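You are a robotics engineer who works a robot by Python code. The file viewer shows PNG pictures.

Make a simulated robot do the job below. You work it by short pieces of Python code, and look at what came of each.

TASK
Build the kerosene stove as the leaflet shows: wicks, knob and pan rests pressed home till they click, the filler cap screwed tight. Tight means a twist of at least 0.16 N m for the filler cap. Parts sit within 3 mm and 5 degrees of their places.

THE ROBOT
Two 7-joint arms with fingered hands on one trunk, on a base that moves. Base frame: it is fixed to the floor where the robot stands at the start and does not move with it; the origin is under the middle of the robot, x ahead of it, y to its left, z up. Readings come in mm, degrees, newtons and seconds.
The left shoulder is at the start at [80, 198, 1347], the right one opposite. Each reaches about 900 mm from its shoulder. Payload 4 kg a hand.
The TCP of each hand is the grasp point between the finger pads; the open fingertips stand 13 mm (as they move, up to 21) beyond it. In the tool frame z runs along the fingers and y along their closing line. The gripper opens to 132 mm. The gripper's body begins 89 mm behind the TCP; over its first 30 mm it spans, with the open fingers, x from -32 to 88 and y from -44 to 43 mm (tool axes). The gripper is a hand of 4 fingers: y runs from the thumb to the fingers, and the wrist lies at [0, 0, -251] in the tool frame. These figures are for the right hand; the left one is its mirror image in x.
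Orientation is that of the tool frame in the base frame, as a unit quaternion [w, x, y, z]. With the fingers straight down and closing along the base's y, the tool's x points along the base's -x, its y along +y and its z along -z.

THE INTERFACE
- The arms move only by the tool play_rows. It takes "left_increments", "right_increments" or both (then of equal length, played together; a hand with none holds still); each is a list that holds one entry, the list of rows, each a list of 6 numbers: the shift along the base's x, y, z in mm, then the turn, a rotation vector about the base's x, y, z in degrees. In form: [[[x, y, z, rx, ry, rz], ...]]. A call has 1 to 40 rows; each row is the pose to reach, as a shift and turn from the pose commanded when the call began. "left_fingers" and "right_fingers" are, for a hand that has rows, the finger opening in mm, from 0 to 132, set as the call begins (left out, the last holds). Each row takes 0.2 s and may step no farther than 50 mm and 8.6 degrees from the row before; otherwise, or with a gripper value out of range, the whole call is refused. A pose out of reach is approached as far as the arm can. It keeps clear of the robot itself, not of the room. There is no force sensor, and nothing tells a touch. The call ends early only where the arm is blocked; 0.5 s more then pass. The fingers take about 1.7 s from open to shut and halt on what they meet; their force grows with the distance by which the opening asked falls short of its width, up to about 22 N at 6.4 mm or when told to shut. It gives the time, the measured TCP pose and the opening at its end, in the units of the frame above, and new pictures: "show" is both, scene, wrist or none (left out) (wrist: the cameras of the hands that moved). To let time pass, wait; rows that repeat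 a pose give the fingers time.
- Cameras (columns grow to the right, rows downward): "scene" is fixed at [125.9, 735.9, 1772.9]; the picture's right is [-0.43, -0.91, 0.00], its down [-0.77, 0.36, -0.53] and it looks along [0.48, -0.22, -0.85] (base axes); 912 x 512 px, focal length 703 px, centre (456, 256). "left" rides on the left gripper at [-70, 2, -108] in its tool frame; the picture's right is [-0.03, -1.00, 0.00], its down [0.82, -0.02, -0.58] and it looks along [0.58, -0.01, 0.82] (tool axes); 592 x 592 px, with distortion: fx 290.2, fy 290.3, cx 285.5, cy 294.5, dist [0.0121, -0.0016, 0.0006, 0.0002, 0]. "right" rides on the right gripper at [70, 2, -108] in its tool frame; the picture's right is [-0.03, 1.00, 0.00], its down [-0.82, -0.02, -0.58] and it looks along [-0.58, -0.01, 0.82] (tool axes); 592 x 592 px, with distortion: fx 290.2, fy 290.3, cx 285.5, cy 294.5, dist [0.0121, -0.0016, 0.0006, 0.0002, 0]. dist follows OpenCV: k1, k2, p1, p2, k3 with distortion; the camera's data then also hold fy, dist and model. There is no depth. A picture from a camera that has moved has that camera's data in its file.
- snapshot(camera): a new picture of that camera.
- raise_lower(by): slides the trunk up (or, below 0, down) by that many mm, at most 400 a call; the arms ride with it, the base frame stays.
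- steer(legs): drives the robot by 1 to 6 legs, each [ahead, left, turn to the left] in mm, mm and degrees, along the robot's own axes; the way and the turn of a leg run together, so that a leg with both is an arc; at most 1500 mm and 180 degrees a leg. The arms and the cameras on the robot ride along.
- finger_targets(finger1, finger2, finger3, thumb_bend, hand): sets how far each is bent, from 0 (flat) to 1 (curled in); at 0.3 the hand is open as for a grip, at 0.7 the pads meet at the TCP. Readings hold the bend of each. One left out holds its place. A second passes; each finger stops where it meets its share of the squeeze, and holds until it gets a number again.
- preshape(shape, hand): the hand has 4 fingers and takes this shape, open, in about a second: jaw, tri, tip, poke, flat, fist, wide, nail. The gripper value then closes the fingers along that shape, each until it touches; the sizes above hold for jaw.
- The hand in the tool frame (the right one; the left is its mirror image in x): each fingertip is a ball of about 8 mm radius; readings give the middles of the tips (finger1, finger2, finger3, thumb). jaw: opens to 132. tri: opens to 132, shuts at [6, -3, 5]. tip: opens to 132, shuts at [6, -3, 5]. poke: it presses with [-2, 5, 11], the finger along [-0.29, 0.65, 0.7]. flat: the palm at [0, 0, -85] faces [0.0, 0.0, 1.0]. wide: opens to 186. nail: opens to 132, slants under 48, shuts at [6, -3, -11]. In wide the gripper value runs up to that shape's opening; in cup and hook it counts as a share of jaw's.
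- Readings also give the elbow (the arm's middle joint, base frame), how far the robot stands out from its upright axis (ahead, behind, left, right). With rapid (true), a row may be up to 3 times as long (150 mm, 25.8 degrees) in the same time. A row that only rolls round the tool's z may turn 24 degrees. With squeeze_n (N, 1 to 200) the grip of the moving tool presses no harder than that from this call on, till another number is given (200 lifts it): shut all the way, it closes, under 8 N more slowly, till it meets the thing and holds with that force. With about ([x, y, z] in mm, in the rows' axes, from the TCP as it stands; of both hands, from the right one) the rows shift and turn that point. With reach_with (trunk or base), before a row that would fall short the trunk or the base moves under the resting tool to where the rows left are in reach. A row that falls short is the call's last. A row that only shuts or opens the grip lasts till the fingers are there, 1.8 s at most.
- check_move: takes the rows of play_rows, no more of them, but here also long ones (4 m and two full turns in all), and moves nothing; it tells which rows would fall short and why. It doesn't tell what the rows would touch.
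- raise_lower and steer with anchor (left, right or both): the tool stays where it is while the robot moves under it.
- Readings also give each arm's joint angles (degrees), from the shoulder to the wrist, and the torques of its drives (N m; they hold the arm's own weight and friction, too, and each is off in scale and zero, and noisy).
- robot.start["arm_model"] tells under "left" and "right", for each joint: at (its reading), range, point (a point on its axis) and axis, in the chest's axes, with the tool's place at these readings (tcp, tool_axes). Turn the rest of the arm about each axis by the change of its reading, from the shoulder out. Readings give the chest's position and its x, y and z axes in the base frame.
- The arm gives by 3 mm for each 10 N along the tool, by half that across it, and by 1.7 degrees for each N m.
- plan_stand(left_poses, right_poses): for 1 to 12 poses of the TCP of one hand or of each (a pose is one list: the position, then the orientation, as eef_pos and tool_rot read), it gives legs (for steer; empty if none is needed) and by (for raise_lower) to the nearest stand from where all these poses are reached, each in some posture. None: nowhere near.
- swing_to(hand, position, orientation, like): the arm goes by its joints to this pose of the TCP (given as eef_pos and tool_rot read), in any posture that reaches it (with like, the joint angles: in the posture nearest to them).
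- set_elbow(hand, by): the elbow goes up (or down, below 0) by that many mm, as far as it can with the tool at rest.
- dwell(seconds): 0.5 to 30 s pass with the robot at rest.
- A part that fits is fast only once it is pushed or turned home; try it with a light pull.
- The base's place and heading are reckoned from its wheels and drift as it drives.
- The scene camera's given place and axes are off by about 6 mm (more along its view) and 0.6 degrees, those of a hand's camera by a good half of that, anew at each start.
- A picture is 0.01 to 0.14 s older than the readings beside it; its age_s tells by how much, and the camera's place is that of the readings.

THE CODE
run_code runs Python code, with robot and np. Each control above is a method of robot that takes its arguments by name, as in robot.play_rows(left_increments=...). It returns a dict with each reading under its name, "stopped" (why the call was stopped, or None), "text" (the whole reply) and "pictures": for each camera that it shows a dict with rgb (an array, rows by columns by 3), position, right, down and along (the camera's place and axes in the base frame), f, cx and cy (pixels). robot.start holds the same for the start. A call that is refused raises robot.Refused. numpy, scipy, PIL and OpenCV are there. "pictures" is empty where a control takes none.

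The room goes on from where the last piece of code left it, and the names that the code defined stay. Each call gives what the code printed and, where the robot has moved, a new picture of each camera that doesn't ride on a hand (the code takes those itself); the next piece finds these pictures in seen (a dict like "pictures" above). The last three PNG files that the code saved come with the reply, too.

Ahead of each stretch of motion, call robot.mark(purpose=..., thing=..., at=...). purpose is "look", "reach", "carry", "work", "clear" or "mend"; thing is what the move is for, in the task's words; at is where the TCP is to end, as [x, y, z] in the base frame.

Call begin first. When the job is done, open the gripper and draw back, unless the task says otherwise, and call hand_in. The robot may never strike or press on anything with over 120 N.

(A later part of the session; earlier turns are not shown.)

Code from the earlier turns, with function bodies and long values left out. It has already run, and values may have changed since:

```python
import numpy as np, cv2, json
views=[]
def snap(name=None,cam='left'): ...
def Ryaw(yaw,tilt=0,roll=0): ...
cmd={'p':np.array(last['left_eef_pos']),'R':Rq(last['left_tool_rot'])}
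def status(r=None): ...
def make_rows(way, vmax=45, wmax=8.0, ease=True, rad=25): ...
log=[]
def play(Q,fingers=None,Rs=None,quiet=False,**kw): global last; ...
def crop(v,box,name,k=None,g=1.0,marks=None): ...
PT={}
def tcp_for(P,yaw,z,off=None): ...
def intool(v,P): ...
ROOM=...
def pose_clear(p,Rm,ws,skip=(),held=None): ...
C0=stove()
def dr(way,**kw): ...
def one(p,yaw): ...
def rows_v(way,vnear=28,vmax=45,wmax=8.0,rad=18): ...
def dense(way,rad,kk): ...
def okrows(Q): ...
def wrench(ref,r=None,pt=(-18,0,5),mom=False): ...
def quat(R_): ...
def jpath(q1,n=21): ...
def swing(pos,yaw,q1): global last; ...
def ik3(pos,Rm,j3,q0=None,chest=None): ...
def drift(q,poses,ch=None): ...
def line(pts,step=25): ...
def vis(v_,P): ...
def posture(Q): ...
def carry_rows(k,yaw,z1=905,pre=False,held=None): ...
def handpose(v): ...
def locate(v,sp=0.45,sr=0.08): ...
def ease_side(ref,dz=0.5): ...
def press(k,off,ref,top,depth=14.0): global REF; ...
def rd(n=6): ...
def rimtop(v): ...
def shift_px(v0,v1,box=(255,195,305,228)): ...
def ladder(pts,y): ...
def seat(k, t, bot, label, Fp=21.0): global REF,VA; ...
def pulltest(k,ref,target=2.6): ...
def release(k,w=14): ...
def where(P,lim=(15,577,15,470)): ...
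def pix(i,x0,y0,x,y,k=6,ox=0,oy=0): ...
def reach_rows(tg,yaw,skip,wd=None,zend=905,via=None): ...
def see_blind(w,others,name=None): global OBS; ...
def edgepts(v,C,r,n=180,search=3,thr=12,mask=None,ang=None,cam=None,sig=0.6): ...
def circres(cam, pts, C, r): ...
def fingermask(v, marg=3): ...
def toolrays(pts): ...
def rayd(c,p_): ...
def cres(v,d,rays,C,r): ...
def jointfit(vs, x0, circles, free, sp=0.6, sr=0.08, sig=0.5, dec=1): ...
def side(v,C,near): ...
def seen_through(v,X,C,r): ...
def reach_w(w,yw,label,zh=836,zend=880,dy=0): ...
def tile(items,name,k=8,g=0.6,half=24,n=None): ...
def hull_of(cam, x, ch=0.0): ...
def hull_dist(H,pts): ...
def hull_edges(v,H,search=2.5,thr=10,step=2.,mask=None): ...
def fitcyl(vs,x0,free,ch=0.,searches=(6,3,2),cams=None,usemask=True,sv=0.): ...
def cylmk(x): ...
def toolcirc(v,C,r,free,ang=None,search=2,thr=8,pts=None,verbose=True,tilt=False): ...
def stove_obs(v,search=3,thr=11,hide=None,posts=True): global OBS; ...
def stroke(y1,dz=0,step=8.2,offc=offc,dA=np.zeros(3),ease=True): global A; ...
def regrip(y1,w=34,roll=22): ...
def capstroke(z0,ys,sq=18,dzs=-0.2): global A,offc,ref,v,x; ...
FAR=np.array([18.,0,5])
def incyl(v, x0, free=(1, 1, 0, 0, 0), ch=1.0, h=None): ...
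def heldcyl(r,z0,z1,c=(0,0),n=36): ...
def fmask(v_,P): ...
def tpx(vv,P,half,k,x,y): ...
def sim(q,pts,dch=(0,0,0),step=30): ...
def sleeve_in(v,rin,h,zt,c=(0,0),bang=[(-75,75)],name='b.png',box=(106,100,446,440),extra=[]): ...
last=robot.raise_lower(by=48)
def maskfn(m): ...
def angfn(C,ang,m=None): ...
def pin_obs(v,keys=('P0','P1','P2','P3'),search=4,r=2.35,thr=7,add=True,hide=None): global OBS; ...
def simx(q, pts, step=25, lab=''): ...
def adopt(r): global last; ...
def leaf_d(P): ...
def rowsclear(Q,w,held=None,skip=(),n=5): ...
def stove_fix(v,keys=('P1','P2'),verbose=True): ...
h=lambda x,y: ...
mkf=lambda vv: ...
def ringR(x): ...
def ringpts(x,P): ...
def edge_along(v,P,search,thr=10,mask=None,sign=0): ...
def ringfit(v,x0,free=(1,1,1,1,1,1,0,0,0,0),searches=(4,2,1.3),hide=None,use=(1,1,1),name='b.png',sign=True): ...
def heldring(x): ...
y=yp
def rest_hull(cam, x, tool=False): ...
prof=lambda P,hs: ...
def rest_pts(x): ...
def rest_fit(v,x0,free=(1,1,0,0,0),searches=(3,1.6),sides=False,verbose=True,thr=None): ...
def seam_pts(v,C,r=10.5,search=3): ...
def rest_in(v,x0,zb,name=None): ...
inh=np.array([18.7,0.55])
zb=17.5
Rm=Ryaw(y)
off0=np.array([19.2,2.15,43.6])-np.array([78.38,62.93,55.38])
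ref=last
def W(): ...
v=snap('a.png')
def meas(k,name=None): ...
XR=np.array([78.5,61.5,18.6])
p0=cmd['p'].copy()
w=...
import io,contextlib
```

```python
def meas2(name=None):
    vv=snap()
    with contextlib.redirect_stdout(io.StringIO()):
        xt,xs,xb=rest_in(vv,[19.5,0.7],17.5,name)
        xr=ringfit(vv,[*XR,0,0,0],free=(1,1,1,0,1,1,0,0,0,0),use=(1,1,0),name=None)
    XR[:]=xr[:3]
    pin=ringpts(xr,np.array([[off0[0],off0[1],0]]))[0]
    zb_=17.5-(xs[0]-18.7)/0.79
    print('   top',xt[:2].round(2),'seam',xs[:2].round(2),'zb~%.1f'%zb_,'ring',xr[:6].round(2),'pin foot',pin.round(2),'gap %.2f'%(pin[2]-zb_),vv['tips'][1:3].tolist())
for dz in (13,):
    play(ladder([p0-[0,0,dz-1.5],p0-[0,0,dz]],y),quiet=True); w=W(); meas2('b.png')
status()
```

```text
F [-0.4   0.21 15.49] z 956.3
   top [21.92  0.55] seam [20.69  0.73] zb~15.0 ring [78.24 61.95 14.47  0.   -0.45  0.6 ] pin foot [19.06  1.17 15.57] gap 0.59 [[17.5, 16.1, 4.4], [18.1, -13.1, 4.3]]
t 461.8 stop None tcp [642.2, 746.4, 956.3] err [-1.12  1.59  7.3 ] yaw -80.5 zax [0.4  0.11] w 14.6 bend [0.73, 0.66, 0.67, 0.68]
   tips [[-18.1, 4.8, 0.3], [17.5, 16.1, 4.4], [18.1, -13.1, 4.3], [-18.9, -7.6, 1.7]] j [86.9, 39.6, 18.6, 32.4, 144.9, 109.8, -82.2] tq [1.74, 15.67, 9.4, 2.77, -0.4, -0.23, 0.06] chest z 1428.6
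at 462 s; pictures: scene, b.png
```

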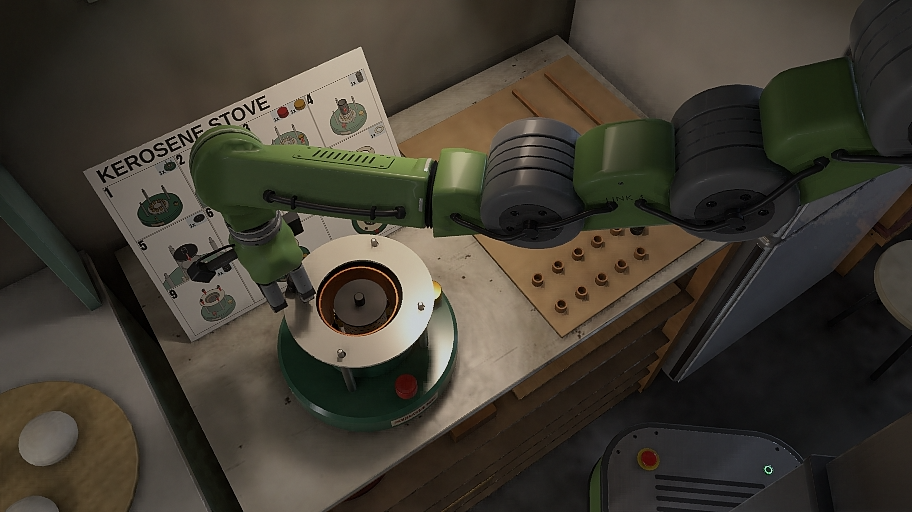

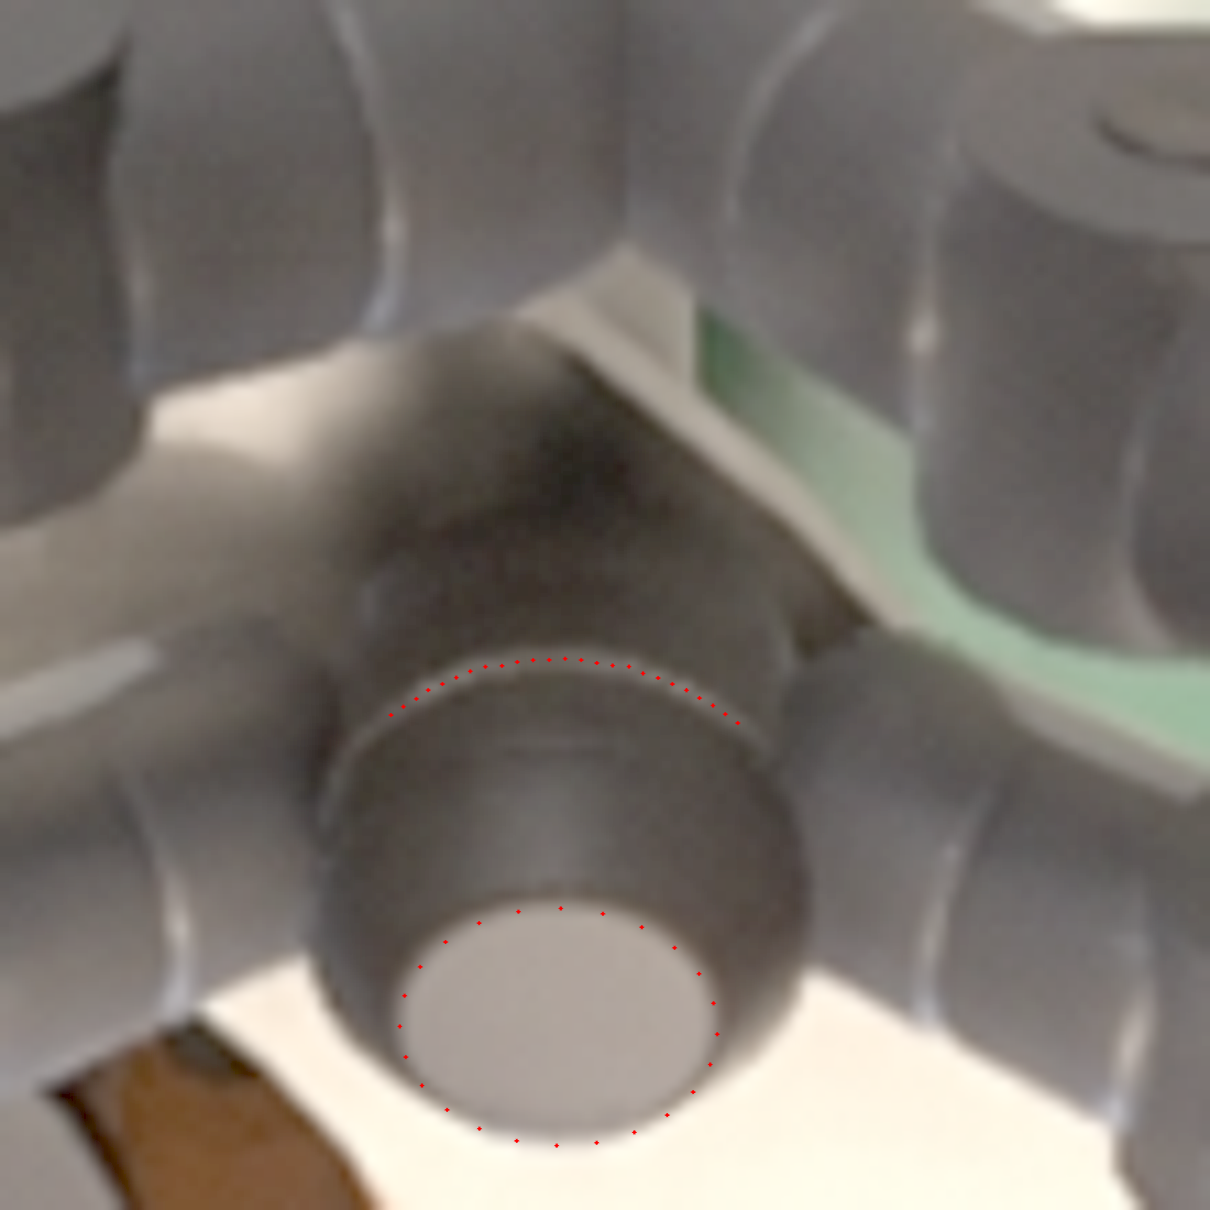

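```python
play(ladder([p0-[0,0,8],p0-[0,0,3.5],p0-[0,0,1.5]],y),quiet=True); w=W(); meas2()
z=1.5
for i in range(4):
    if w[2]<-2.5: break
    z-=float(np.clip((w[2]+3.2)/1.6,0.7,2.2))
    play(ladder([p0-[0,0,z]],y),quiet=True); w=W(); meas2('b.png')
print(z); status()
```

```text
F [ 1.17  1.08 -1.99] z 958.0
   top [19.95  0.46] seam [19.11  0.55] zb~17.0 ring [78.02 61.67 16.53  0.   -0.2   0.74] pin foot [18.85  0.89 17.5 ] gap 0.52 [[17.5, 16.1, 4.4], [17.8, -15.4, 4.1]]
   F [ 0.37 -0.22 -3.78] z 958.5
   top [19.48  0.47] seam [18.85  0.66] zb~17.3 ring [78.13 61.61 17.01  0.   -0.2   0.79] pin foot [18.96  0.83 18.04] gap 0.73 [[19.3, 15.8, 4.9], [17.6, -14.5, 4.6]]
0.7437499999999999
t 463.6 stop None tcp [643.6, 744.9, 958.5] err [ 0.28  0.09 -2.76] yaw -80.6 zax [-0.01  0.16] w 14.6 bend [0.72, 0.65, 0.66, 0.67]
   tips [[-17.0, 4.9, 0.7], [19.3, 15.8, 4.9], [17.6, -14.5, 4.6], [-18.9, -7.6, 1.7]] j [86.7, 37.9, 20.5, 33.4, 143.6, 111.7, -83.1] tq [0.54, 26.11, 18.79, 8.08, -0.01, 0.22, 0.04] chest z 1428.8
at 464 s; pictures: scene, b.png
```

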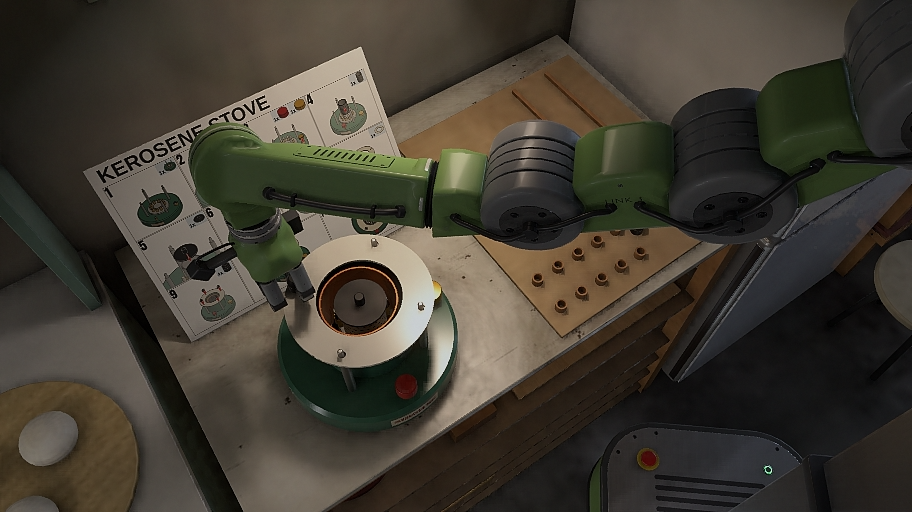

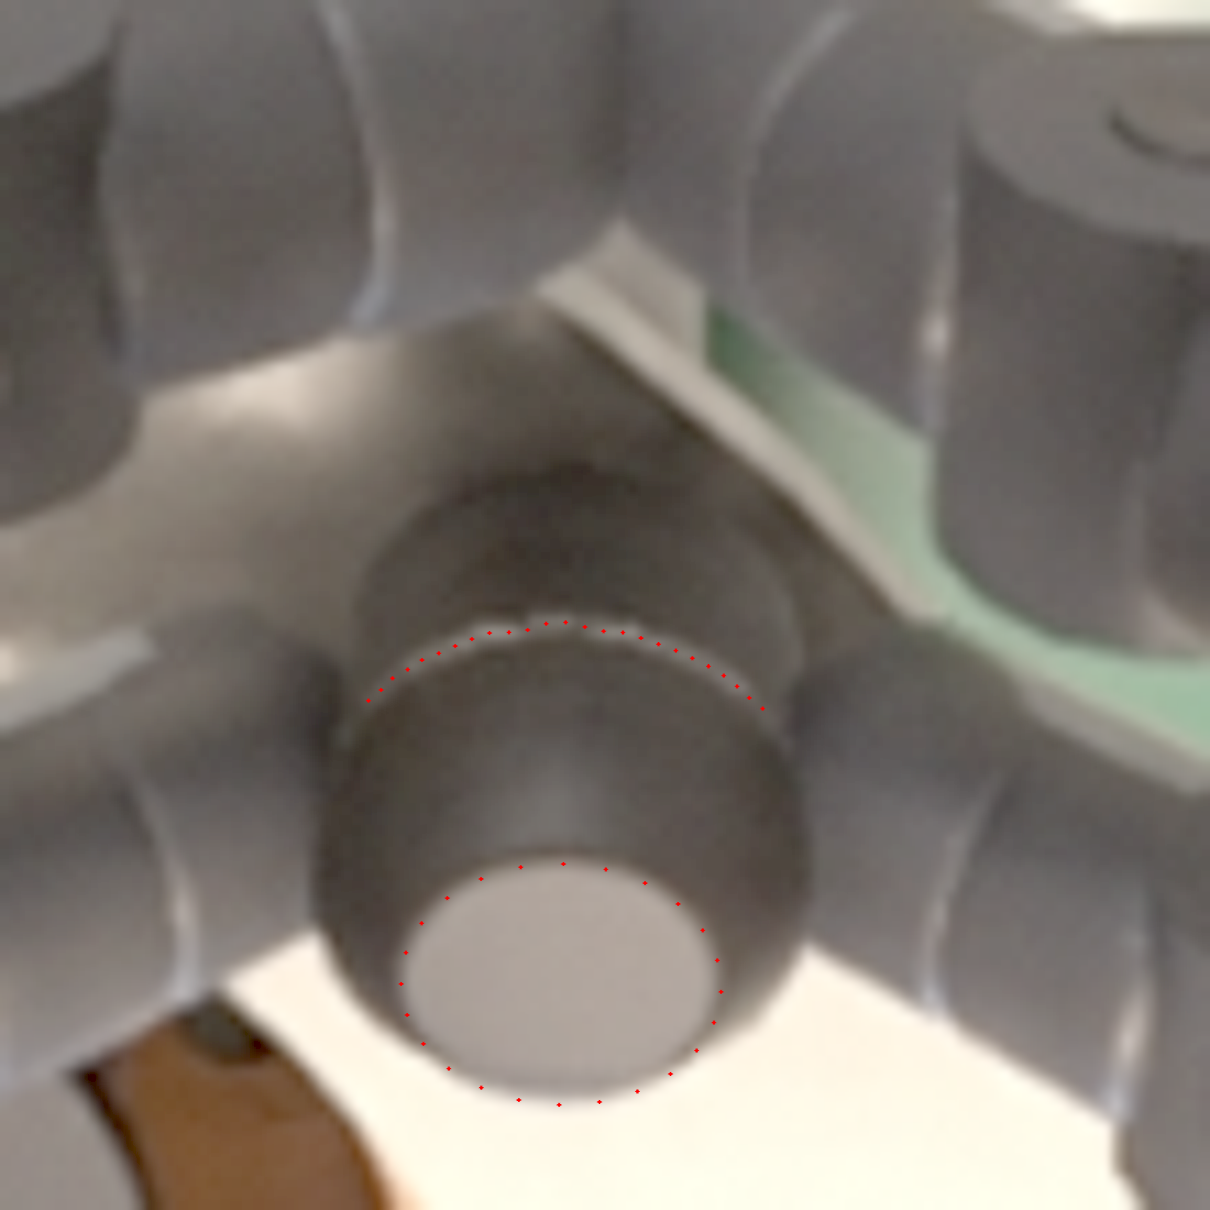

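```python
ROOM['seat0']=(np.r_[PT['P0'][:2],966.5],10.6,966.5)
for name in ('rest1','rest2','rest3'):
    P=PT[name]; print(name)
    for yw in range(-170,61,10):
        r=[pose_clear(tcp_for(P,yw,804.5,o),Ryaw(yw),[34,10],skip=(name,'board','table','disc','discknob')) for o in (FAR,np.array([-18,0,5]))]
        print('  ',yw,'far',r[0][:2] if isinstance(r[0],list) else r[0],'near',r[1][:2] if isinstance(r[1],list) else r[1])
```

```text
rest1
   -170 far [(1.0, 'hw9'), (22.6, 'hw4')] near [(-8.0, 'hw4'), (1.8, 'hw9')]
   -160 far [(-4.6, 'hw9'), (17.5, 'hw4')] near [(-5.5, 'hw4'), (6.4, 'hw9')]
   -150 far [(-8.0, 'hw9'), (12.6, 'hw4')] near [(0.5, 'hw4'), (11.0, 'hw9')]
   -140 far [(-8.0, 'hw9'), (8.4, 'hw4')] near [(7.5, 'hw4'), (14.4, 'hw9')]
   -130 far [(-8.0, 'hw9'), (5.3, 'hw4')] near [(5.3, 'hw4'), (17.1, 'hw9')]
   -120 far [(-8.0, 'hw9'), (4.0, 'hw4')] near [(4.0, 'hw4'), (19.4, 'hw9')]
   -110 far [(-4.5, 'hw9'), (4.6, 'hw4')] near [(4.6, 'hw4'), (21.2, 'hw9')]
   -100 far [(-8.0, 'hw9'), (7.1, 'hw4')] near [(7.1, 'hw4'), (19.0, 'hw9')]
   -90 far [(-8.0, 'hw9'), (2.9, 'hw4')] near [(11.1, 'hw4'), (16.7, 'hw9')]
   -80 far [(-8.0, 'hw9'), (-3.7, 'hw4')] near [(14.0, 'hw9'), (15.8, 'hw4')]
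   -70 far [(-8.0, 'hw4'), (-8.0, 'hw9')] near [(10.4, 'hw9'), (20.8, 'hw4')]
   -60 far [(-8.0, 'hw4'), (-3.8, 'hw9')] near [(5.8, 'hw9'), (25.7, 'hw4')]
   -50 far [(-5.4, 'hw4'), (1.2, 'hw9')] near [(1.2, 'hw9'), (29.7, 'hw4')]
   -40 far [(-3.3, 'hw4'), (-3.0, 'hw9')] near [(-3.0, 'hw9'), (32.5, 'hw4')]
   -30 far [(-6.1, 'hw9'), (1.4, 'hw4')] near [(-6.1, 'hw9'), (29.6, 'hw8')]
   -20 far [(-7.0, 'hw9'), (-1.9, 'hw4')] near [(-7.0, 'hw9'), (25.8, 'hw8')]
   -10 far [(-5.7, 'hw9'), (-5.0, 'hw4')] near [(-5.7, 'hw9'), (23.6, 'hw8')]
   0 far [(-8.0, 'hw4'), (-2.5, 'hw9')] near [(-2.5, 'hw9'), (23.4, 'hw8')]
   10 far [(-8.0, 'hw4'), (1.8, 'hw9')] near [(1.0, 'hw9'), (22.6, 'hw4')]
   20 far [(-5.5, 'hw4'), (6.4, 'hw9')] near [(-4.6, 'hw9'), (17.5, 'hw4')]
   30 far [(0.5, 'hw4'), (11.0, 'hw9')] near [(-8.0, 'hw9'), (12.6, 'hw4')]
   40 far [(7.5, 'hw4'), (14.4, 'hw9')] near [(-8.0, 'hw9'), (8.4, 'hw4')]
   50 far [(5.3, 'hw4'), (17.1, 'hw9')] near [(-8.0, 'hw9'), (5.3, 'hw4')]
   60 far [(4.0, 'hw4'), (19.4, 'hw9')] near [(-8.0, 'hw9'), (4.0, 'hw4')]
rest2
   -170 far [(42.9, 'rest3'), (72.1, 'rest1')] near [(7.0, 'rest3'), (70.3, 'rest1')]
   -160 far [(46.9, 'rest3'), (71.2, 'rest1')] near [(11.1, 'rest3'), (71.2, 'rest1')]
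   -150 far [(49.4, 'rest3'), (70.3, 'rest1')] near [(14.6, 'rest3'), (72.1, 'rest1')]
   -140 far [(47.4, 'rest3'), (64.1, 'rest1')] near [(11.6, 'rest3'), (74.7, 'rest1')]
   -130 far [(43.6, 'rest3'), (59.8, 'rest1')] near [(7.7, 'rest3'), (78.7, 'rest1')]
   -120 far [(38.8, 'rest3'), (58.0, 'rest1')] near [(2.9, 'rest3'), (83.8, 'rest1')]
   -110 far [(32.5, 'rest3'), (58.7, 'rest1')] near [(-1.8, 'rest3'), (89.8, 'rest1')]
   -100 far [(26.0, 'rest3'), (61.9, 'rest1')] near [(-2.1, 'rest3'), (96.3, 'rest1')]
   -90 far [(20.0, 'rest3'), (67.2, 'rest1')] near [(1.7, 'rest3'), (95.9, 'rest1')]
   -80 far [(14.9, 'rest3'), (72.9, 'rest1')] near [(8.6, 'rest3'), (95.4, 'rest1')]
   -70 far [(11.3, 'rest3'), (76.9, 'rest1')] near [(11.3, 'rest3'), (96.2, 'rest1')]
   -60 far [(9.9, 'rest3'), (72.9, 'rest1')] near [(9.9, 'rest3'), (95.4, 'rest1')]
   -50 far [(10.9, 'rest3'), (67.2, 'rest1')] near [(10.9, 'rest3'), (95.9, 'rest1')]
   -40 far [(9.8, 'rest3'), (61.9, 'rest1')] near [(14.2, 'rest3'), (96.2, 'rest1')]
   -30 far [(2.5, 'rest3'), (58.7, 'rest1')] near [(19.2, 'rest3'), (89.7, 'rest1')]
   -20 far [(-1.7, 'rest3'), (58.0, 'rest1')] near [(25.1, 'rest3'), (83.8, 'rest1')]
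   -10 far [(-2.2, 'rest3'), (59.8, 'rest1')] near [(31.5, 'rest3'), (78.6, 'rest1')]
   0 far [(2.0, 'rest3'), (64.1, 'rest1')] near [(37.9, 'rest3'), (74.6, 'rest1')]
   10 far [(7.0, 'rest3'), (70.3, 'rest1')] near [(42.9, 'rest3'), (72.1, 'rest1')]
   20 far [(11.1, 'rest3'), (71.2, 'rest1')] near [(46.9, 'rest3'), (71.2, 'rest1')]
   30 far [(14.6, 'rest3'), (72.1, 'rest1')] near [(49.4, 'rest3'), (70.3, 'rest1')]
   40 far [(11.6, 'rest3'), (74.7, 'rest1')] near [(47.4, 'rest3'), (64.1, 'rest1')]
   50 far [(7.7, 'rest3'), (78.7, 'rest1')] near [(43.6, 'rest3'), (59.8, 'rest1')]
   60 far [(2.9, 'rest3'), (83.8, 'rest1')] near [(38.8, 'rest3'), (58.0, 'rest1')]
rest3
   -170 far [(7.0, 'rest2'), (92.3, 'rest1')] near [(42.9, 'rest2'), (99.0, 'rest1')]
   -160 far [(11.1, 'rest2'), (87.4, 'rest1')] near [(46.9, 'rest2'), (102.2, 'rest1')]
   -150 far [(14.6, 'rest2'), (84.7, 'rest1')] near [(49.4, 'rest2'), (106.7, 'rest1')]
   -140 far [(11.6, 'rest2'), (84.3, 'rest1')] near [(47.4, 'rest2'), (112.2, 'rest1')]
   -130 far [(7.7, 'rest2'), (86.2, 'rest1')] near [(43.6, 'rest2'), (116.6, 'rest1')]
   -120 far [(2.9, 'rest2'), (90.3, 'rest1')] near [(38.8, 'rest2'), (111.7, 'rest1')]
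   -110 far [(-1.8, 'rest2'), (92.8, 'rest1')] near [(32.5, 'rest2'), (109.6, 'rest1')]
   -100 far [(-2.1, 'rest2'), (92.2, 'rest1')] near [(26.0, 'rest2'), (110.4, 'rest1')]
   -90 far [(1.7, 'rest2'), (92.4, 'rest1')] near [(20.0, 'rest2'), (110.6, 'rest1')]
   -80 far [(8.6, 'rest2'), (92.6, 'rest1')] near [(14.9, 'rest2'), (109.6, 'rest1')]
   -70 far [(11.3, 'rest2'), (90.6, 'rest1')] near [(11.3, 'rest2'), (111.5, 'rest1')]
   -60 far [(9.9, 'rest2'), (86.4, 'rest1')] near [(9.9, 'rest2'), (116.3, 'rest1')]
   -50 far [(10.9, 'rest2'), (84.3, 'rest1')] near [(10.9, 'rest2'), (112.6, 'rest1')]
   -40 far [(14.2, 'rest2'), (84.6, 'rest1')] near [(9.8, 'rest2'), (107.0, 'rest1')]
   -30 far [(19.2, 'rest2'), (87.2, 'rest1')] near [(2.5, 'rest2'), (102.4, 'rest1')]
   -20 far [(25.1, 'rest2'), (92.0, 'rest1')] near [(-1.7, 'rest2'), (99.2, 'rest1')]
   -10 far [(31.5, 'rest2'), (97.5, 'rest1')] near [(-2.2, 'rest2'), (97.5, 'rest1')]
   0 far [(37.9, 'rest2'), (97.4, 'rest1')] near [(2.0, 'rest2'), (97.4, 'rest1')]
   10 far [(42.9, 'rest2'), (99.0, 'rest1')] near [(7.0, 'rest2'), (92.3, 'rest1')]
   20 far [(46.9, 'rest2'), (102.2, 'rest1')] near [(11.1, 'rest2'), (87.4, 'rest1')]
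   30 far [(49.4, 'rest2'), (106.7, 'rest1')] near [(14.6, 'rest2'), (84.7, 'rest1')]
   40 far [(47.4, 'rest2'), (112.2, 'rest1')] near [(11.6, 'rest2'), (84.3, 'rest1')]
   50 far [(43.6, 'rest2'), (118.4, 'rest1')] near [(7.7, 'rest2'), (86.2, 'rest1')]
   60 far [(38.8, 'rest2'), (125.1, 'rest1')] near [(2.9, 'rest2'), (90.3, 'rest1')]
at 464 s; pictures: none, as the robot has not moved
```

```python
hov=tcp_for(PT['rest2'],y,838,np.array([18.3,0.5,0]))-[0,0.8,0]; print(hov)
Q1=ladder([p0-[0,0,3]],y)
sv=dict(cmd); cmd['p']=p0-[0,0,3]
Q=make_rows([(p0+[0,0,38],y),((645,590,998),y),((650,440,965),y),((645,130,865),y),(hov,y)],vmax=48,rad=45)
print(Q.round(1)); print(rowsclear(Q,[34],skip=('P0',),n=6)); cmd.update(sv)
print(okrows(Q)); print(posture(Q))
```

```text
[643.21  72.36 838.  ]
[[643.3 744.8 980.4 -80.5]
 [643.7 713.6 999.  -80.5]
 [644.2 666.  999.  -80.5]
 [644.7 618.4 998.  -80.5]
 [645.7 571.1 993.1 -80.5]
 [647.2 524.5 983.6 -80.5]
 [648.7 478.1 973.3 -80.5]
 [649.5 432.  961.7 -80.5]
 [649.1 386.5 947.7 -80.5]
 [648.4 341.2 933.1 -80.5]
 [647.7 295.9 918.5 -80.5]
 [646.9 250.6 903.9 -80.5]
 [646.2 205.3 889.3 -80.5]
 [645.5 160.1 874.6 -80.5]
 [644.5 115.5 857.9 -80.5]
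 [643.6  85.3 844.1 -80.5]
 [643.2  72.4 838.  -80.5]]
[(3.0, 'ring'), (6.3, 'seat0'), (18.6, 'rest2'), (26.5, 'P3'), (32.8, 'rest3'), (44.0, 'dknob')]
ok
zone j1-3 [ 43. -24.  46.] | j4 min 34 j6 max 141 j7 -90..4 | end [ -1.  -5.  23.  74. 143. 113.   4.]
at 464 s; pictures: scene
```

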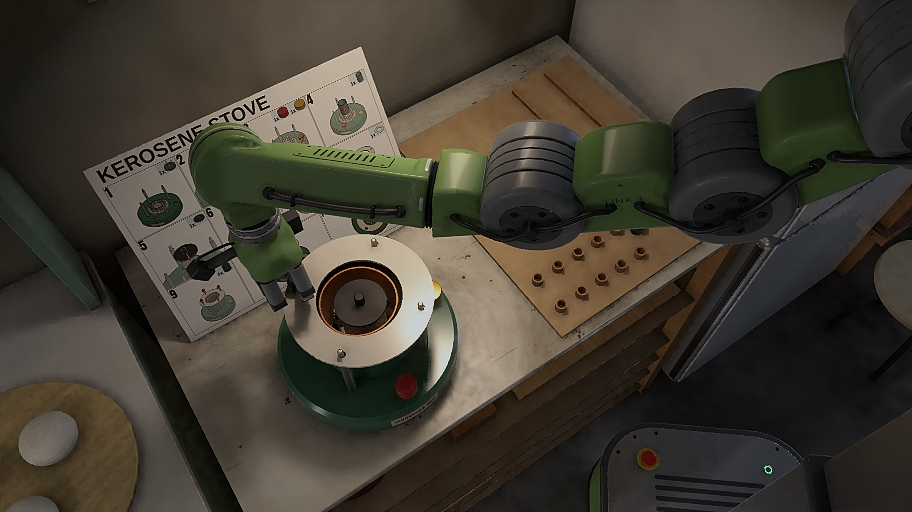

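```python
play(ladder([p0-[0,0,3]],y),quiet=True); W()
robot.mark(purpose='clear',thing='pan rest',at=[643,745,990])
play(ladder([p0-[0,0,2.5],p0-[0,0,2]],y),fingers=36)
v_s0=snap('a.png')
print(last['left_fingertips'])
```

```text
F [ 1.31  0.87 -0.69] z 958.2
t 465.4 stop None tcp [643.9, 744.8, 958.1] err [ 0.58 -0.01 -1.9 ] yaw -80.6 zax [-0.01  0.16] w 35.2 bend [0.59, 0.59, 0.59, 0.6]
   tips [[-18.5, 26.4, 5.1], [18.1, 26.2, 5.9], [18.5, -25.7, 4.6], [-19.3, -26.7, 6.6]] j [86.7, 38.4, 20.1, 33.1, 143.9, 111.3, -82.9] tq [1.13, 23.96, 17.02, 7.08, -0.11, 0.03, 0.12] chest z 1428.8
[[-18.5, 26.4, 5.1], [18.1, 26.2, 5.9], [18.5, -25.7, 4.6], [-19.3, -26.7, 6.6]]
at 465 s; pictures: scene, a.png
```

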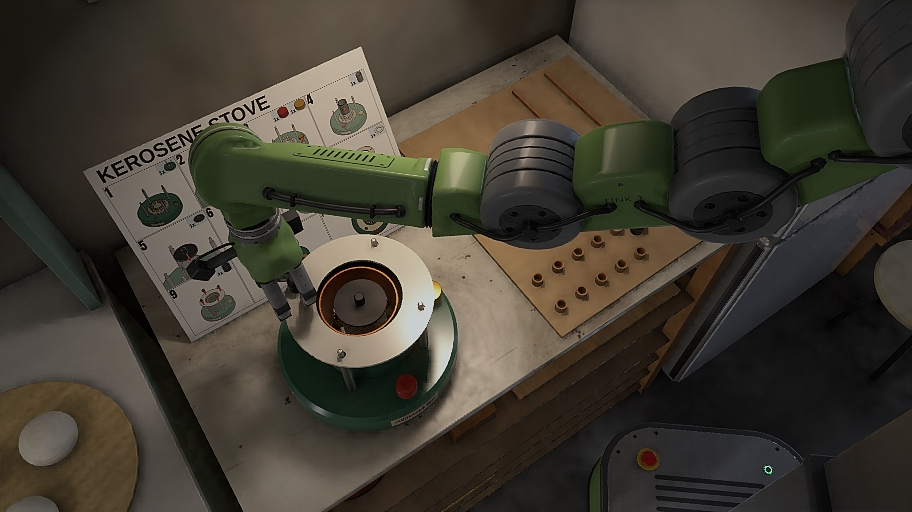

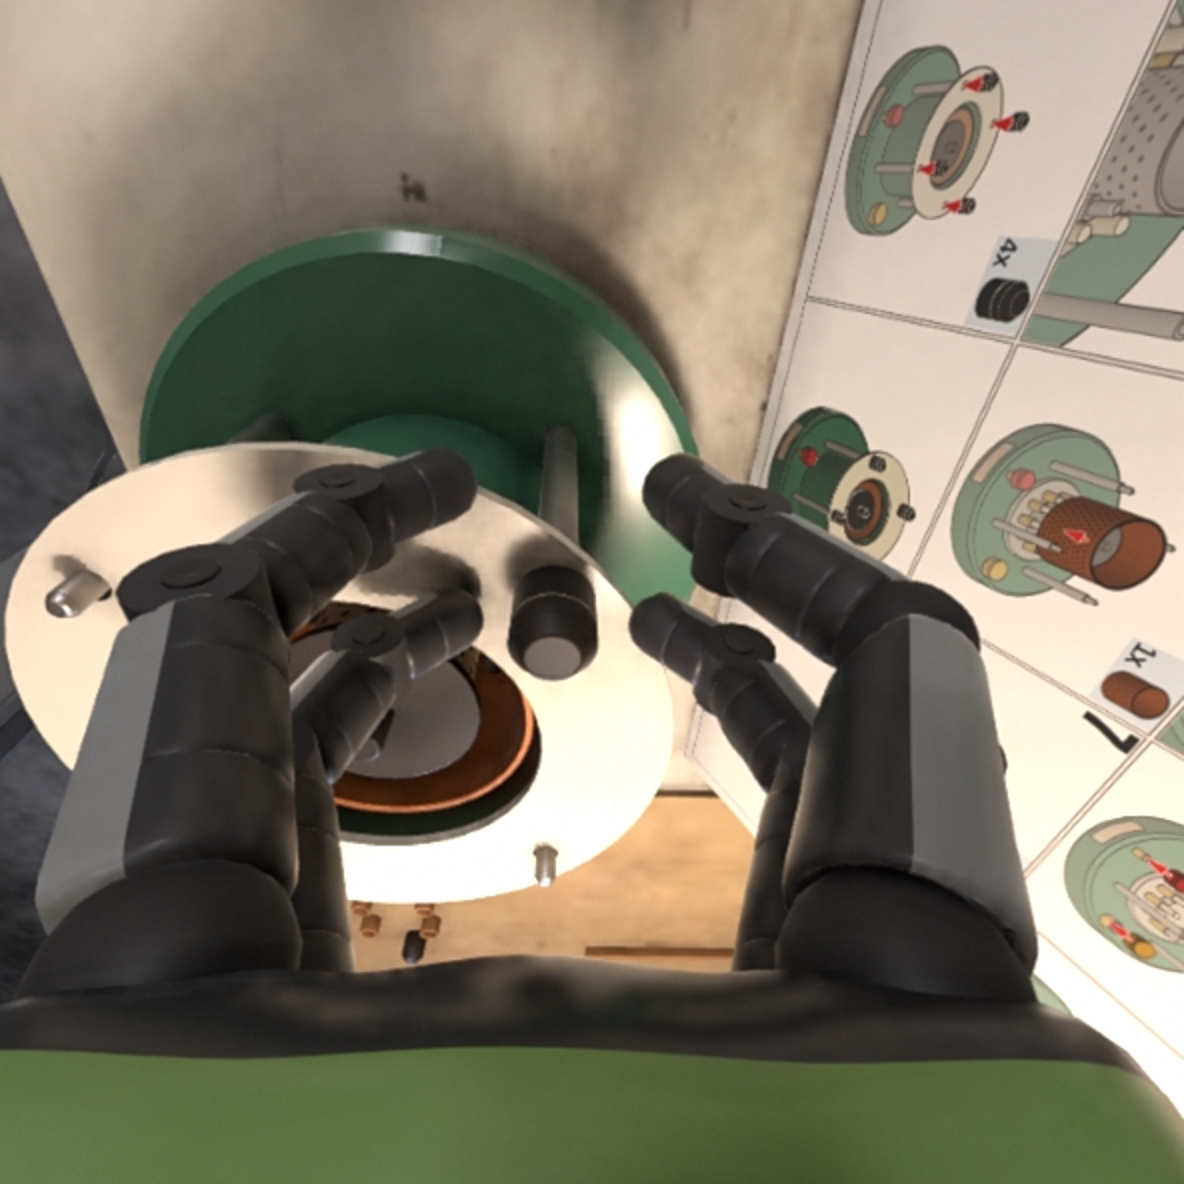

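```python
W(); meas2('b.png')
for r in log[-12:]:
    print(round(r['time'],1) if 'time' in r else '', r['left_eef_pos'], wrench(ref,r,pt=(18,0,5)), r['left_joint torques'], r['left_joint angles'])
```

```text
F [-0.22 -0.37  0.35] z 958.1
   top [19.67  0.81] seam [18.88  0.89] zb~17.3 ring [78.28 62.2  16.45  0.    0.22  0.13] pin foot [19.1   1.42 16.34] gap -0.92 [[18.1, 26.2, 5.9], [18.5, -25.7, 4.6]]
455.5 [644.1, 747.2, 997.4] [-0.67 -1.21  1.  ] [0.52, 24.35, 17.23, 6.88, -0.08, -0.08, 0.13] [86.6, 37.0, 26.1, 33.6, 139.7, 119.2, -87.1]
456.6 [643.4, 746.6, 974.2] [0. 0. 0.] [0.88, 23.87, 17.05, 7.1, -0.16, 0.09, 0.09] [86.7, 37.3, 22.8, 33.7, 142.1, 114.7, -84.7]
457.8 [642.7, 745.9, 968.5] [ 0.03  0.1  -0.03] [0.41, 24.55, 16.92, 6.93, -0.22, 0.1, 0.11] [86.7, 37.6, 21.7, 33.5, 142.9, 113.3, -84.0]
458.8 [644.0, 745.9, 960.3] [-0.31 -0.32  0.13] [0.69, 24.2, 17.15, 7.13, -0.18, 0.02, 0.16] [86.7, 38.1, 20.6, 33.2, 143.6, 111.9, -83.2]
459.7 [642.8, 746.3, 957.6] [-0.16  0.22  4.21] [1.36, 21.48, 15.23, 5.8, -0.25, -0.01, 0.08] [86.8, 38.6, 19.8, 32.9, 144.0, 111.1, -82.9]
460.4 [642.7, 746.2, 957.1] [0.08 1.53 9.01] [2.39, 18.17, 11.95, 4.44, -0.46, 0.0, 0.03] [86.8, 38.8, 19.4, 32.8, 144.3, 110.7, -82.6]
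461.1 [642.7, 747.6, 957.4] [-0.47 -0.22 11.22] [1.06, 18.16, 11.75, 4.02, -0.33, -0.19, 0.08] [86.8, 39.6, 18.7, 32.3, 144.7, 110.1, -82.3]
461.8 [642.2, 746.4, 956.3] [-0.4   0.21 15.49] [1.74, 15.67, 9.4, 2.77, -0.4, -0.23, 0.06] [86.9, 39.6, 18.6, 32.4, 144.9, 109.8, -82.2]
462.9 [643.5, 744.8, 958.0] [ 1.17  1.08 -1.99] [0.54, 24.06, 17.46, 7.27, -0.16, 0.4, 0.08] [86.7, 37.8, 20.6, 33.5, 143.7, 111.7, -83.1]
463.6 [643.6, 744.9, 958.5] [ 0.37 -0.22 -3.78] [0.54, 26.11, 18.79, 8.08, -0.01, 0.22, 0.04] [86.7, 37.9, 20.5, 33.4, 143.6, 111.7, -83.1]
464.3 [643.7, 744.8, 958.2] [ 1.31  0.87 -0.69] [0.72, 24.9, 16.83, 6.41, -0.08, 0.4, 0.09] [86.7, 37.9, 20.4, 33.5, 143.7, 111.5, -83.0]
465.4 [643.9, 744.8, 958.1] [-0.22 -0.37  0.35] [1.13, 23.96, 17.02, 7.08, -0.11, 0.03, 0.12] [86.7, 38.4, 20.1, 33.1, 143.9, 111.3, -82.9]
at 465 s; pictures: b.png
```

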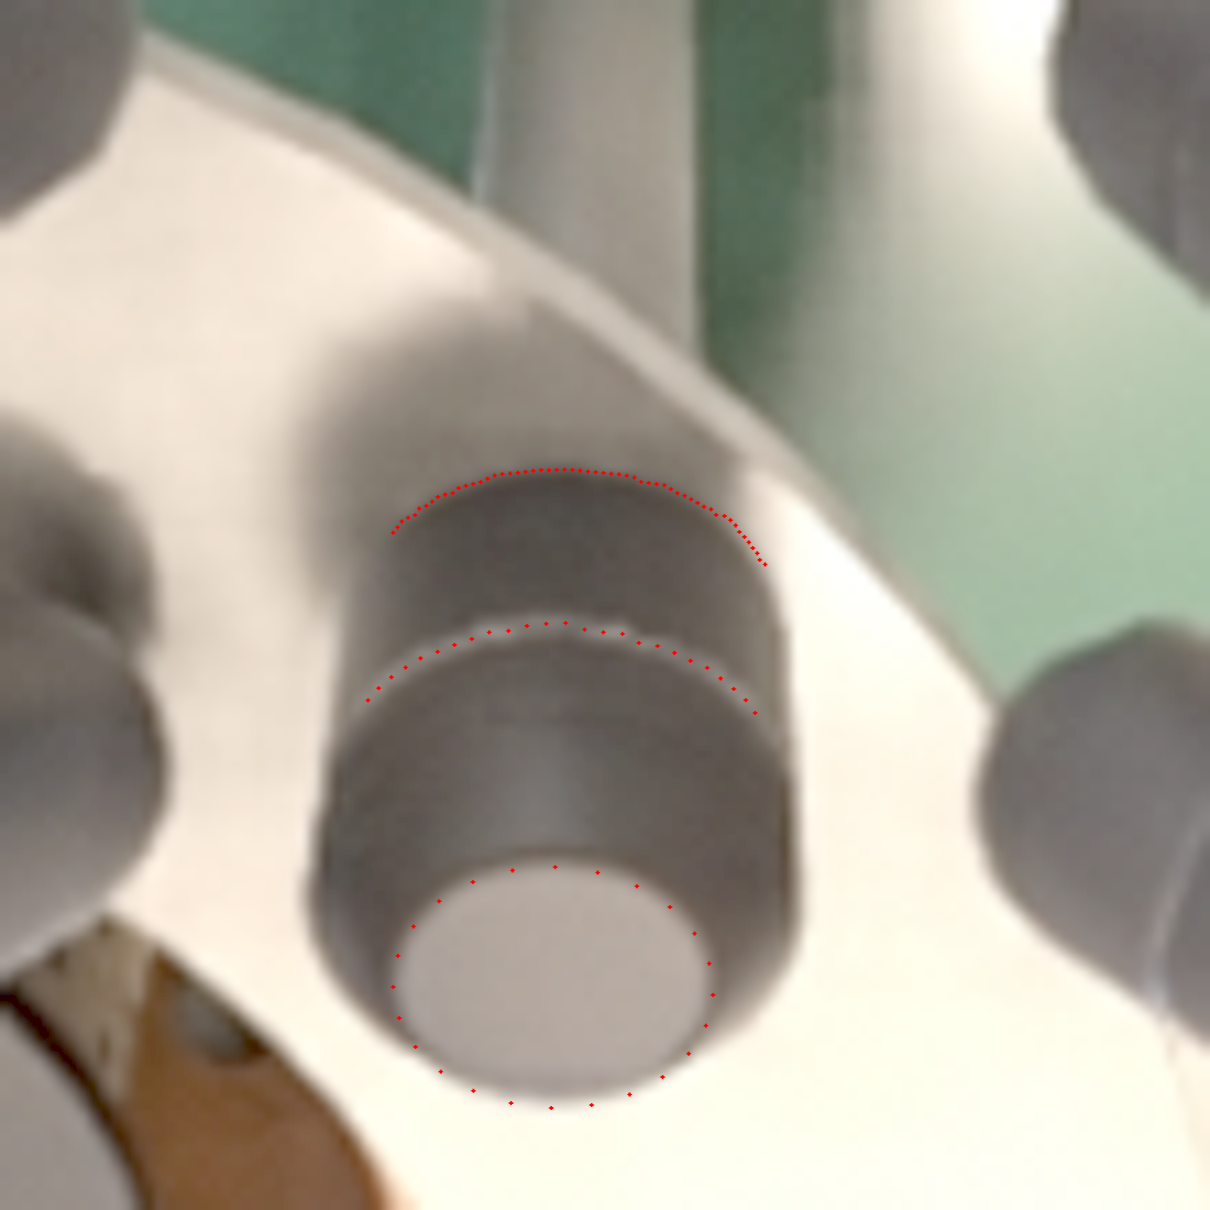

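```python
Q=make_rows([(p0+[0,0,38],y),((645,590,998),y),((650,440,965),y),((645,130,865),y),(hov,y)],vmax=48,rad=45)
Q=np.vstack([ladder([p0+[0,0,5]],y),Q])
print(rowsclear(Q,[36],skip=('P0',),n=4),okrows(Q))
robot.mark(purpose='reach',thing='pan rest',at=[643,72,805])
play(Q)
v=snap('a.png')
pr=intool(v,np.r_[PT['rest2'][:2],786.4]); print(pr)
x,E,H=rest_fit(v,pr,searches=(6,3,1.6)); 
xt,xs,xb=rest_in(v,x[:2],pr[2]); crop(v,(226,200,336,330),'b.png',g=.6,marks=[E])
```

```text
[(4.0, 'ring'), (7.3, 'seat0'), (19.1, 'rest2'), (26.5, 'P3')] ok
t 470.1 stop None tcp [643.4, 73.2, 837.6] err [ 0.19  0.84 -0.4 ] yaw -80.6 zax [-0.01  0.16] w 35.1 bend [0.59, 0.59, 0.59, 0.6]
   tips [[-18.5, 26.4, 5.1], [18.1, 26.2, 5.9], [18.5, -25.7, 4.6], [-19.3, -26.7, 6.6]] j [-0.9, -6.0, 23.6, 74.7, 143.0, 112.6, 4.0] tq [1.07, 10.62, 12.76, 6.7, -0.09, 0.02, 0.06] chest z 1427.8
[18.46  1.75 50.77]
rest [18.81  0.66 50.77  0.    0.  ] n 69 med 0.36
  rest at zb 50.8: top [20.03  0.77] (7) seam [18.96  0.56] 25 foot [19.36  0.7 ] 60
at 470 s; pictures: scene, a.png, b.png
```

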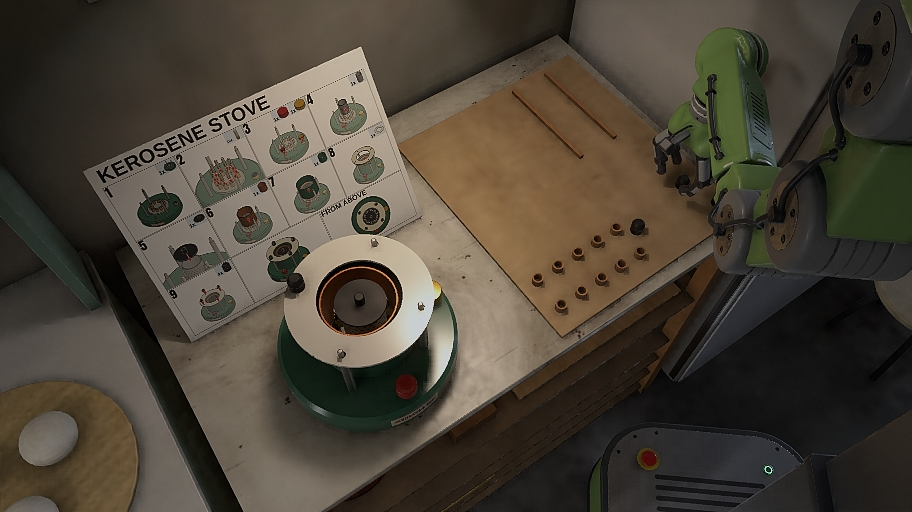

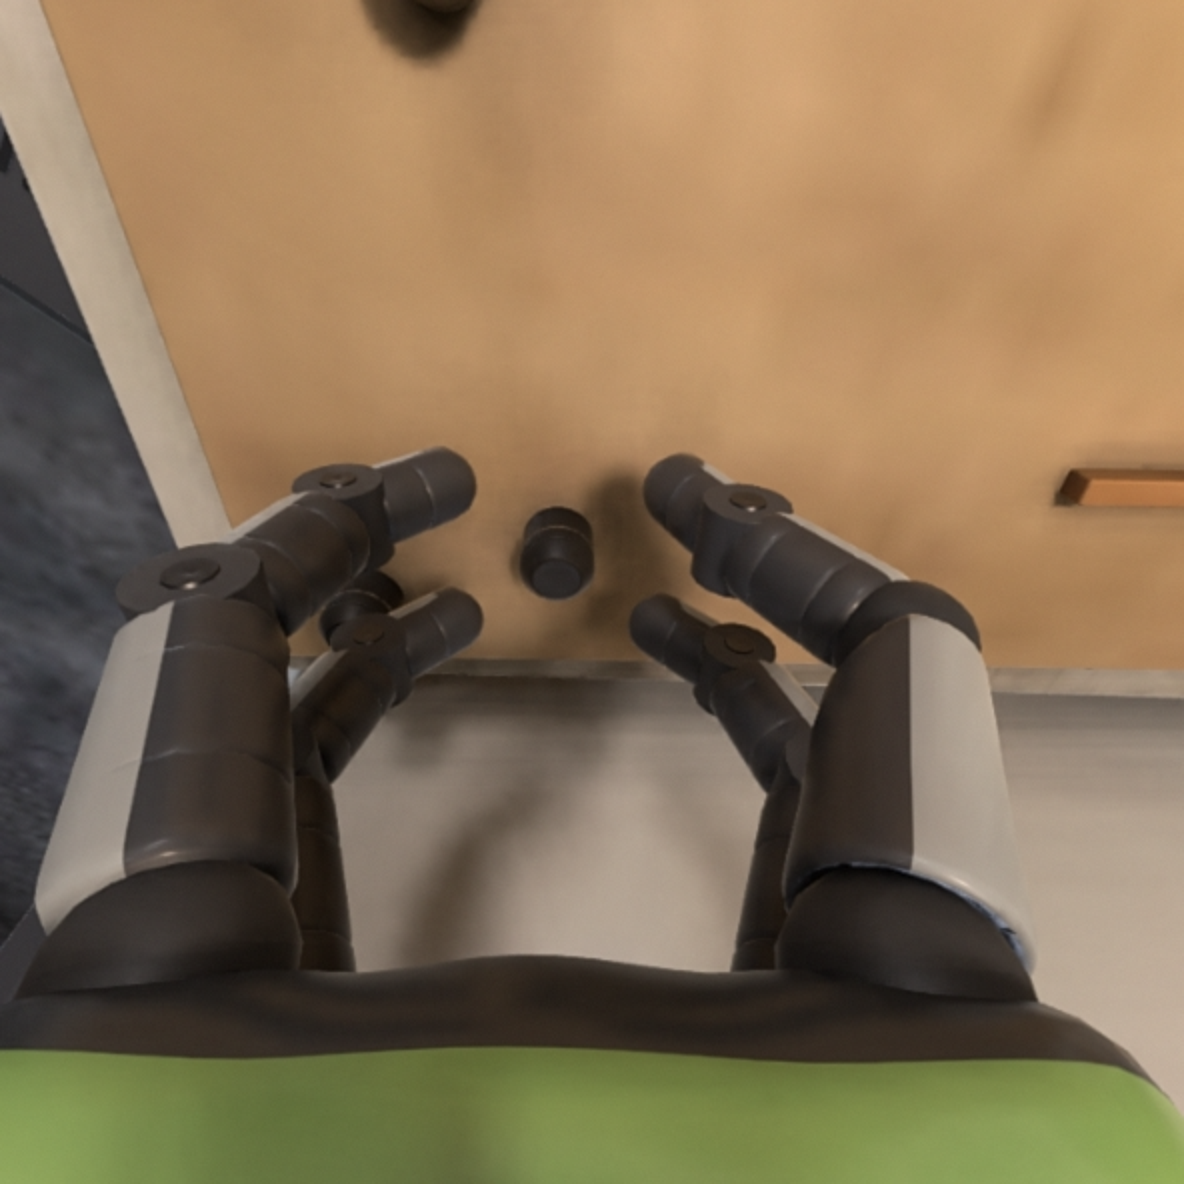

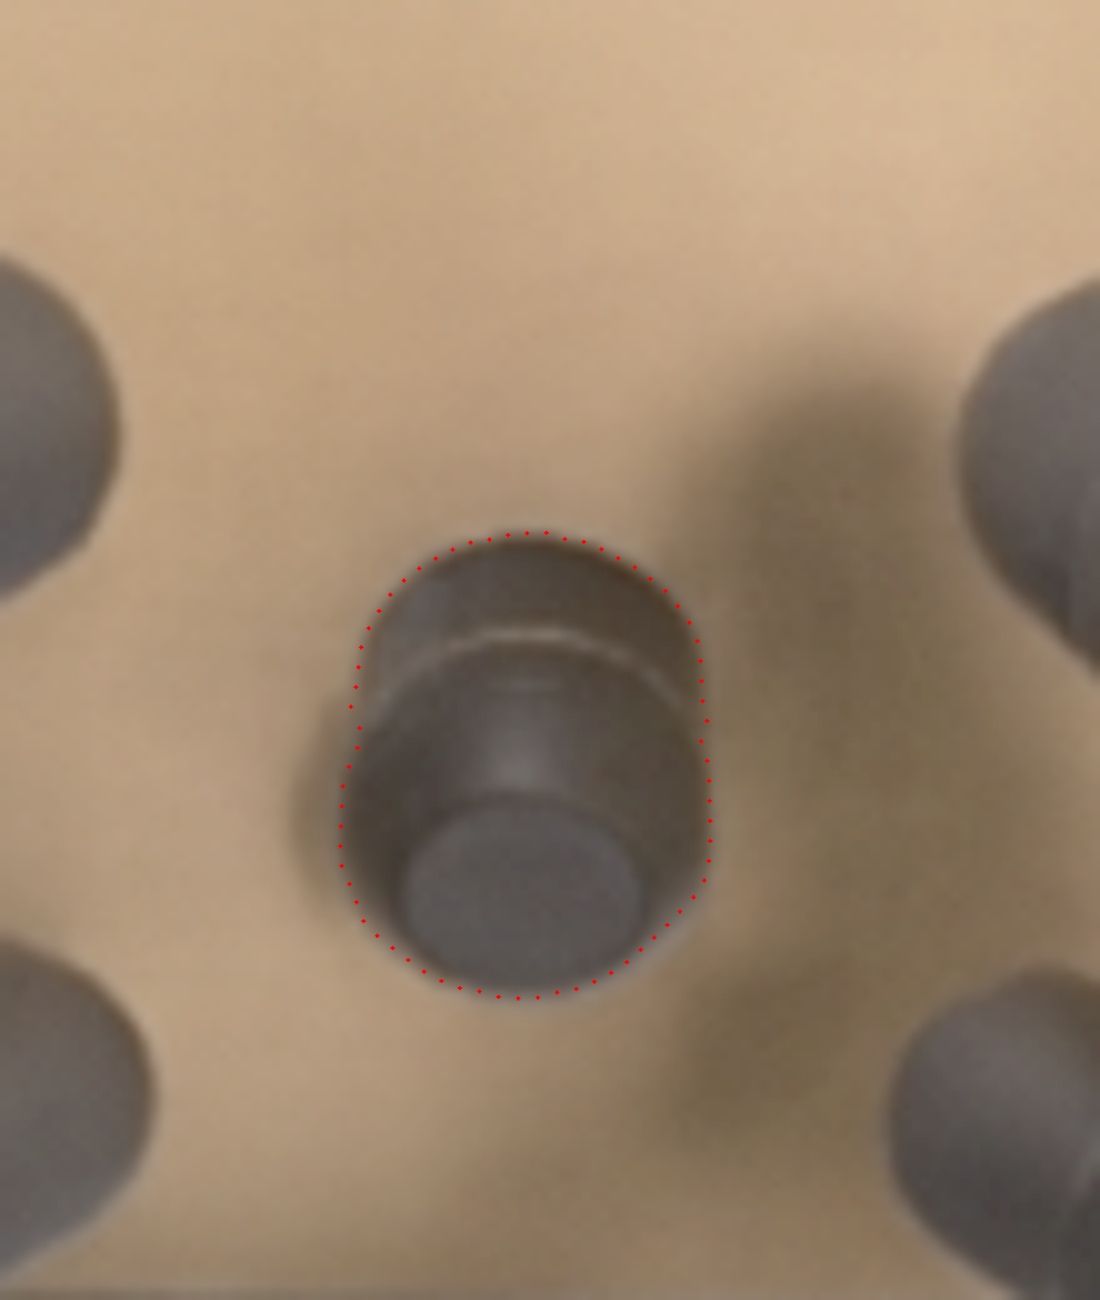

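```python
p1=cmd['p']+Rm.apply([0.4,0.05,0]); p1[2]=805.2
play(ladder([p1+[0,0,20],p1+[0,0,7],p1+[0,0,1.5],p1],y),fingers=31)
v=snap(); pr=intool(v,np.r_[PT['rest2'][:2],786.4]); print(pr)
xt,xs,xb=rest_in(v,[18.5,.6],pr[2],'a.png')
if abs(xs[0]-18.5)<1.2 and abs(xs[1]-.5)<1.3:
    play(ladder([p1],y),fingers=11,squeeze_n=200)
    v=snap(); xt2,xs2,xb2=rest_in(v,xs[:2],pr[2],'b.png')
```

```text
t 471.2 stop None tcp [643.1, 73.7, 806.1] err [-0.13  1.74  0.9 ] yaw -80.6 zax [-0.01  0.16] w 30.8 bend [0.61, 0.61, 0.61, 0.61]
   tips [[-18.2, 23.1, 4.6], [17.6, 22.7, 4.8], [18.4, -23.1, 5.0], [-19.1, -22.8, 5.2]] j [-1.1, -3.2, 19.3, 70.7, 146.8, 105.0, 8.0] tq [0.75, 11.93, 12.19, 6.16, -0.08, 0.0, 0.12] chest z 1427.8
[18.81  2.22 18.85]
  rest at zb 18.9: top [19.59 -0.38] (6) seam [18.59 -0.44] 25 foot [19.07 -0.4 ] 60
t 472.5 stop None tcp [643.3, 73.6, 805.9] err [0.07 1.64 0.7 ] yaw -80.6 zax [-0.01  0.16] w 14.1 bend [0.72, 0.66, 0.66, 0.68]
   tips [[-18.0, 5.3, 1.1], [18.4, 15.1, 5.0], [17.5, -16.4, 5.3], [-19.2, -6.8, 1.7]] j [-1.1, -3.2, 19.3, 70.7, 146.8, 104.9, 8.0] tq [1.03, 11.66, 12.72, 6.62, -0.16, 0.09, 0.13] chest z 1427.8
  rest at zb 18.9: top [20.77  0.3 ] (7) seam [19.51 -0.01] 25 foot [19.9  -0.14] 59
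at 473 s; pictures: scene, a.png, b.png
```

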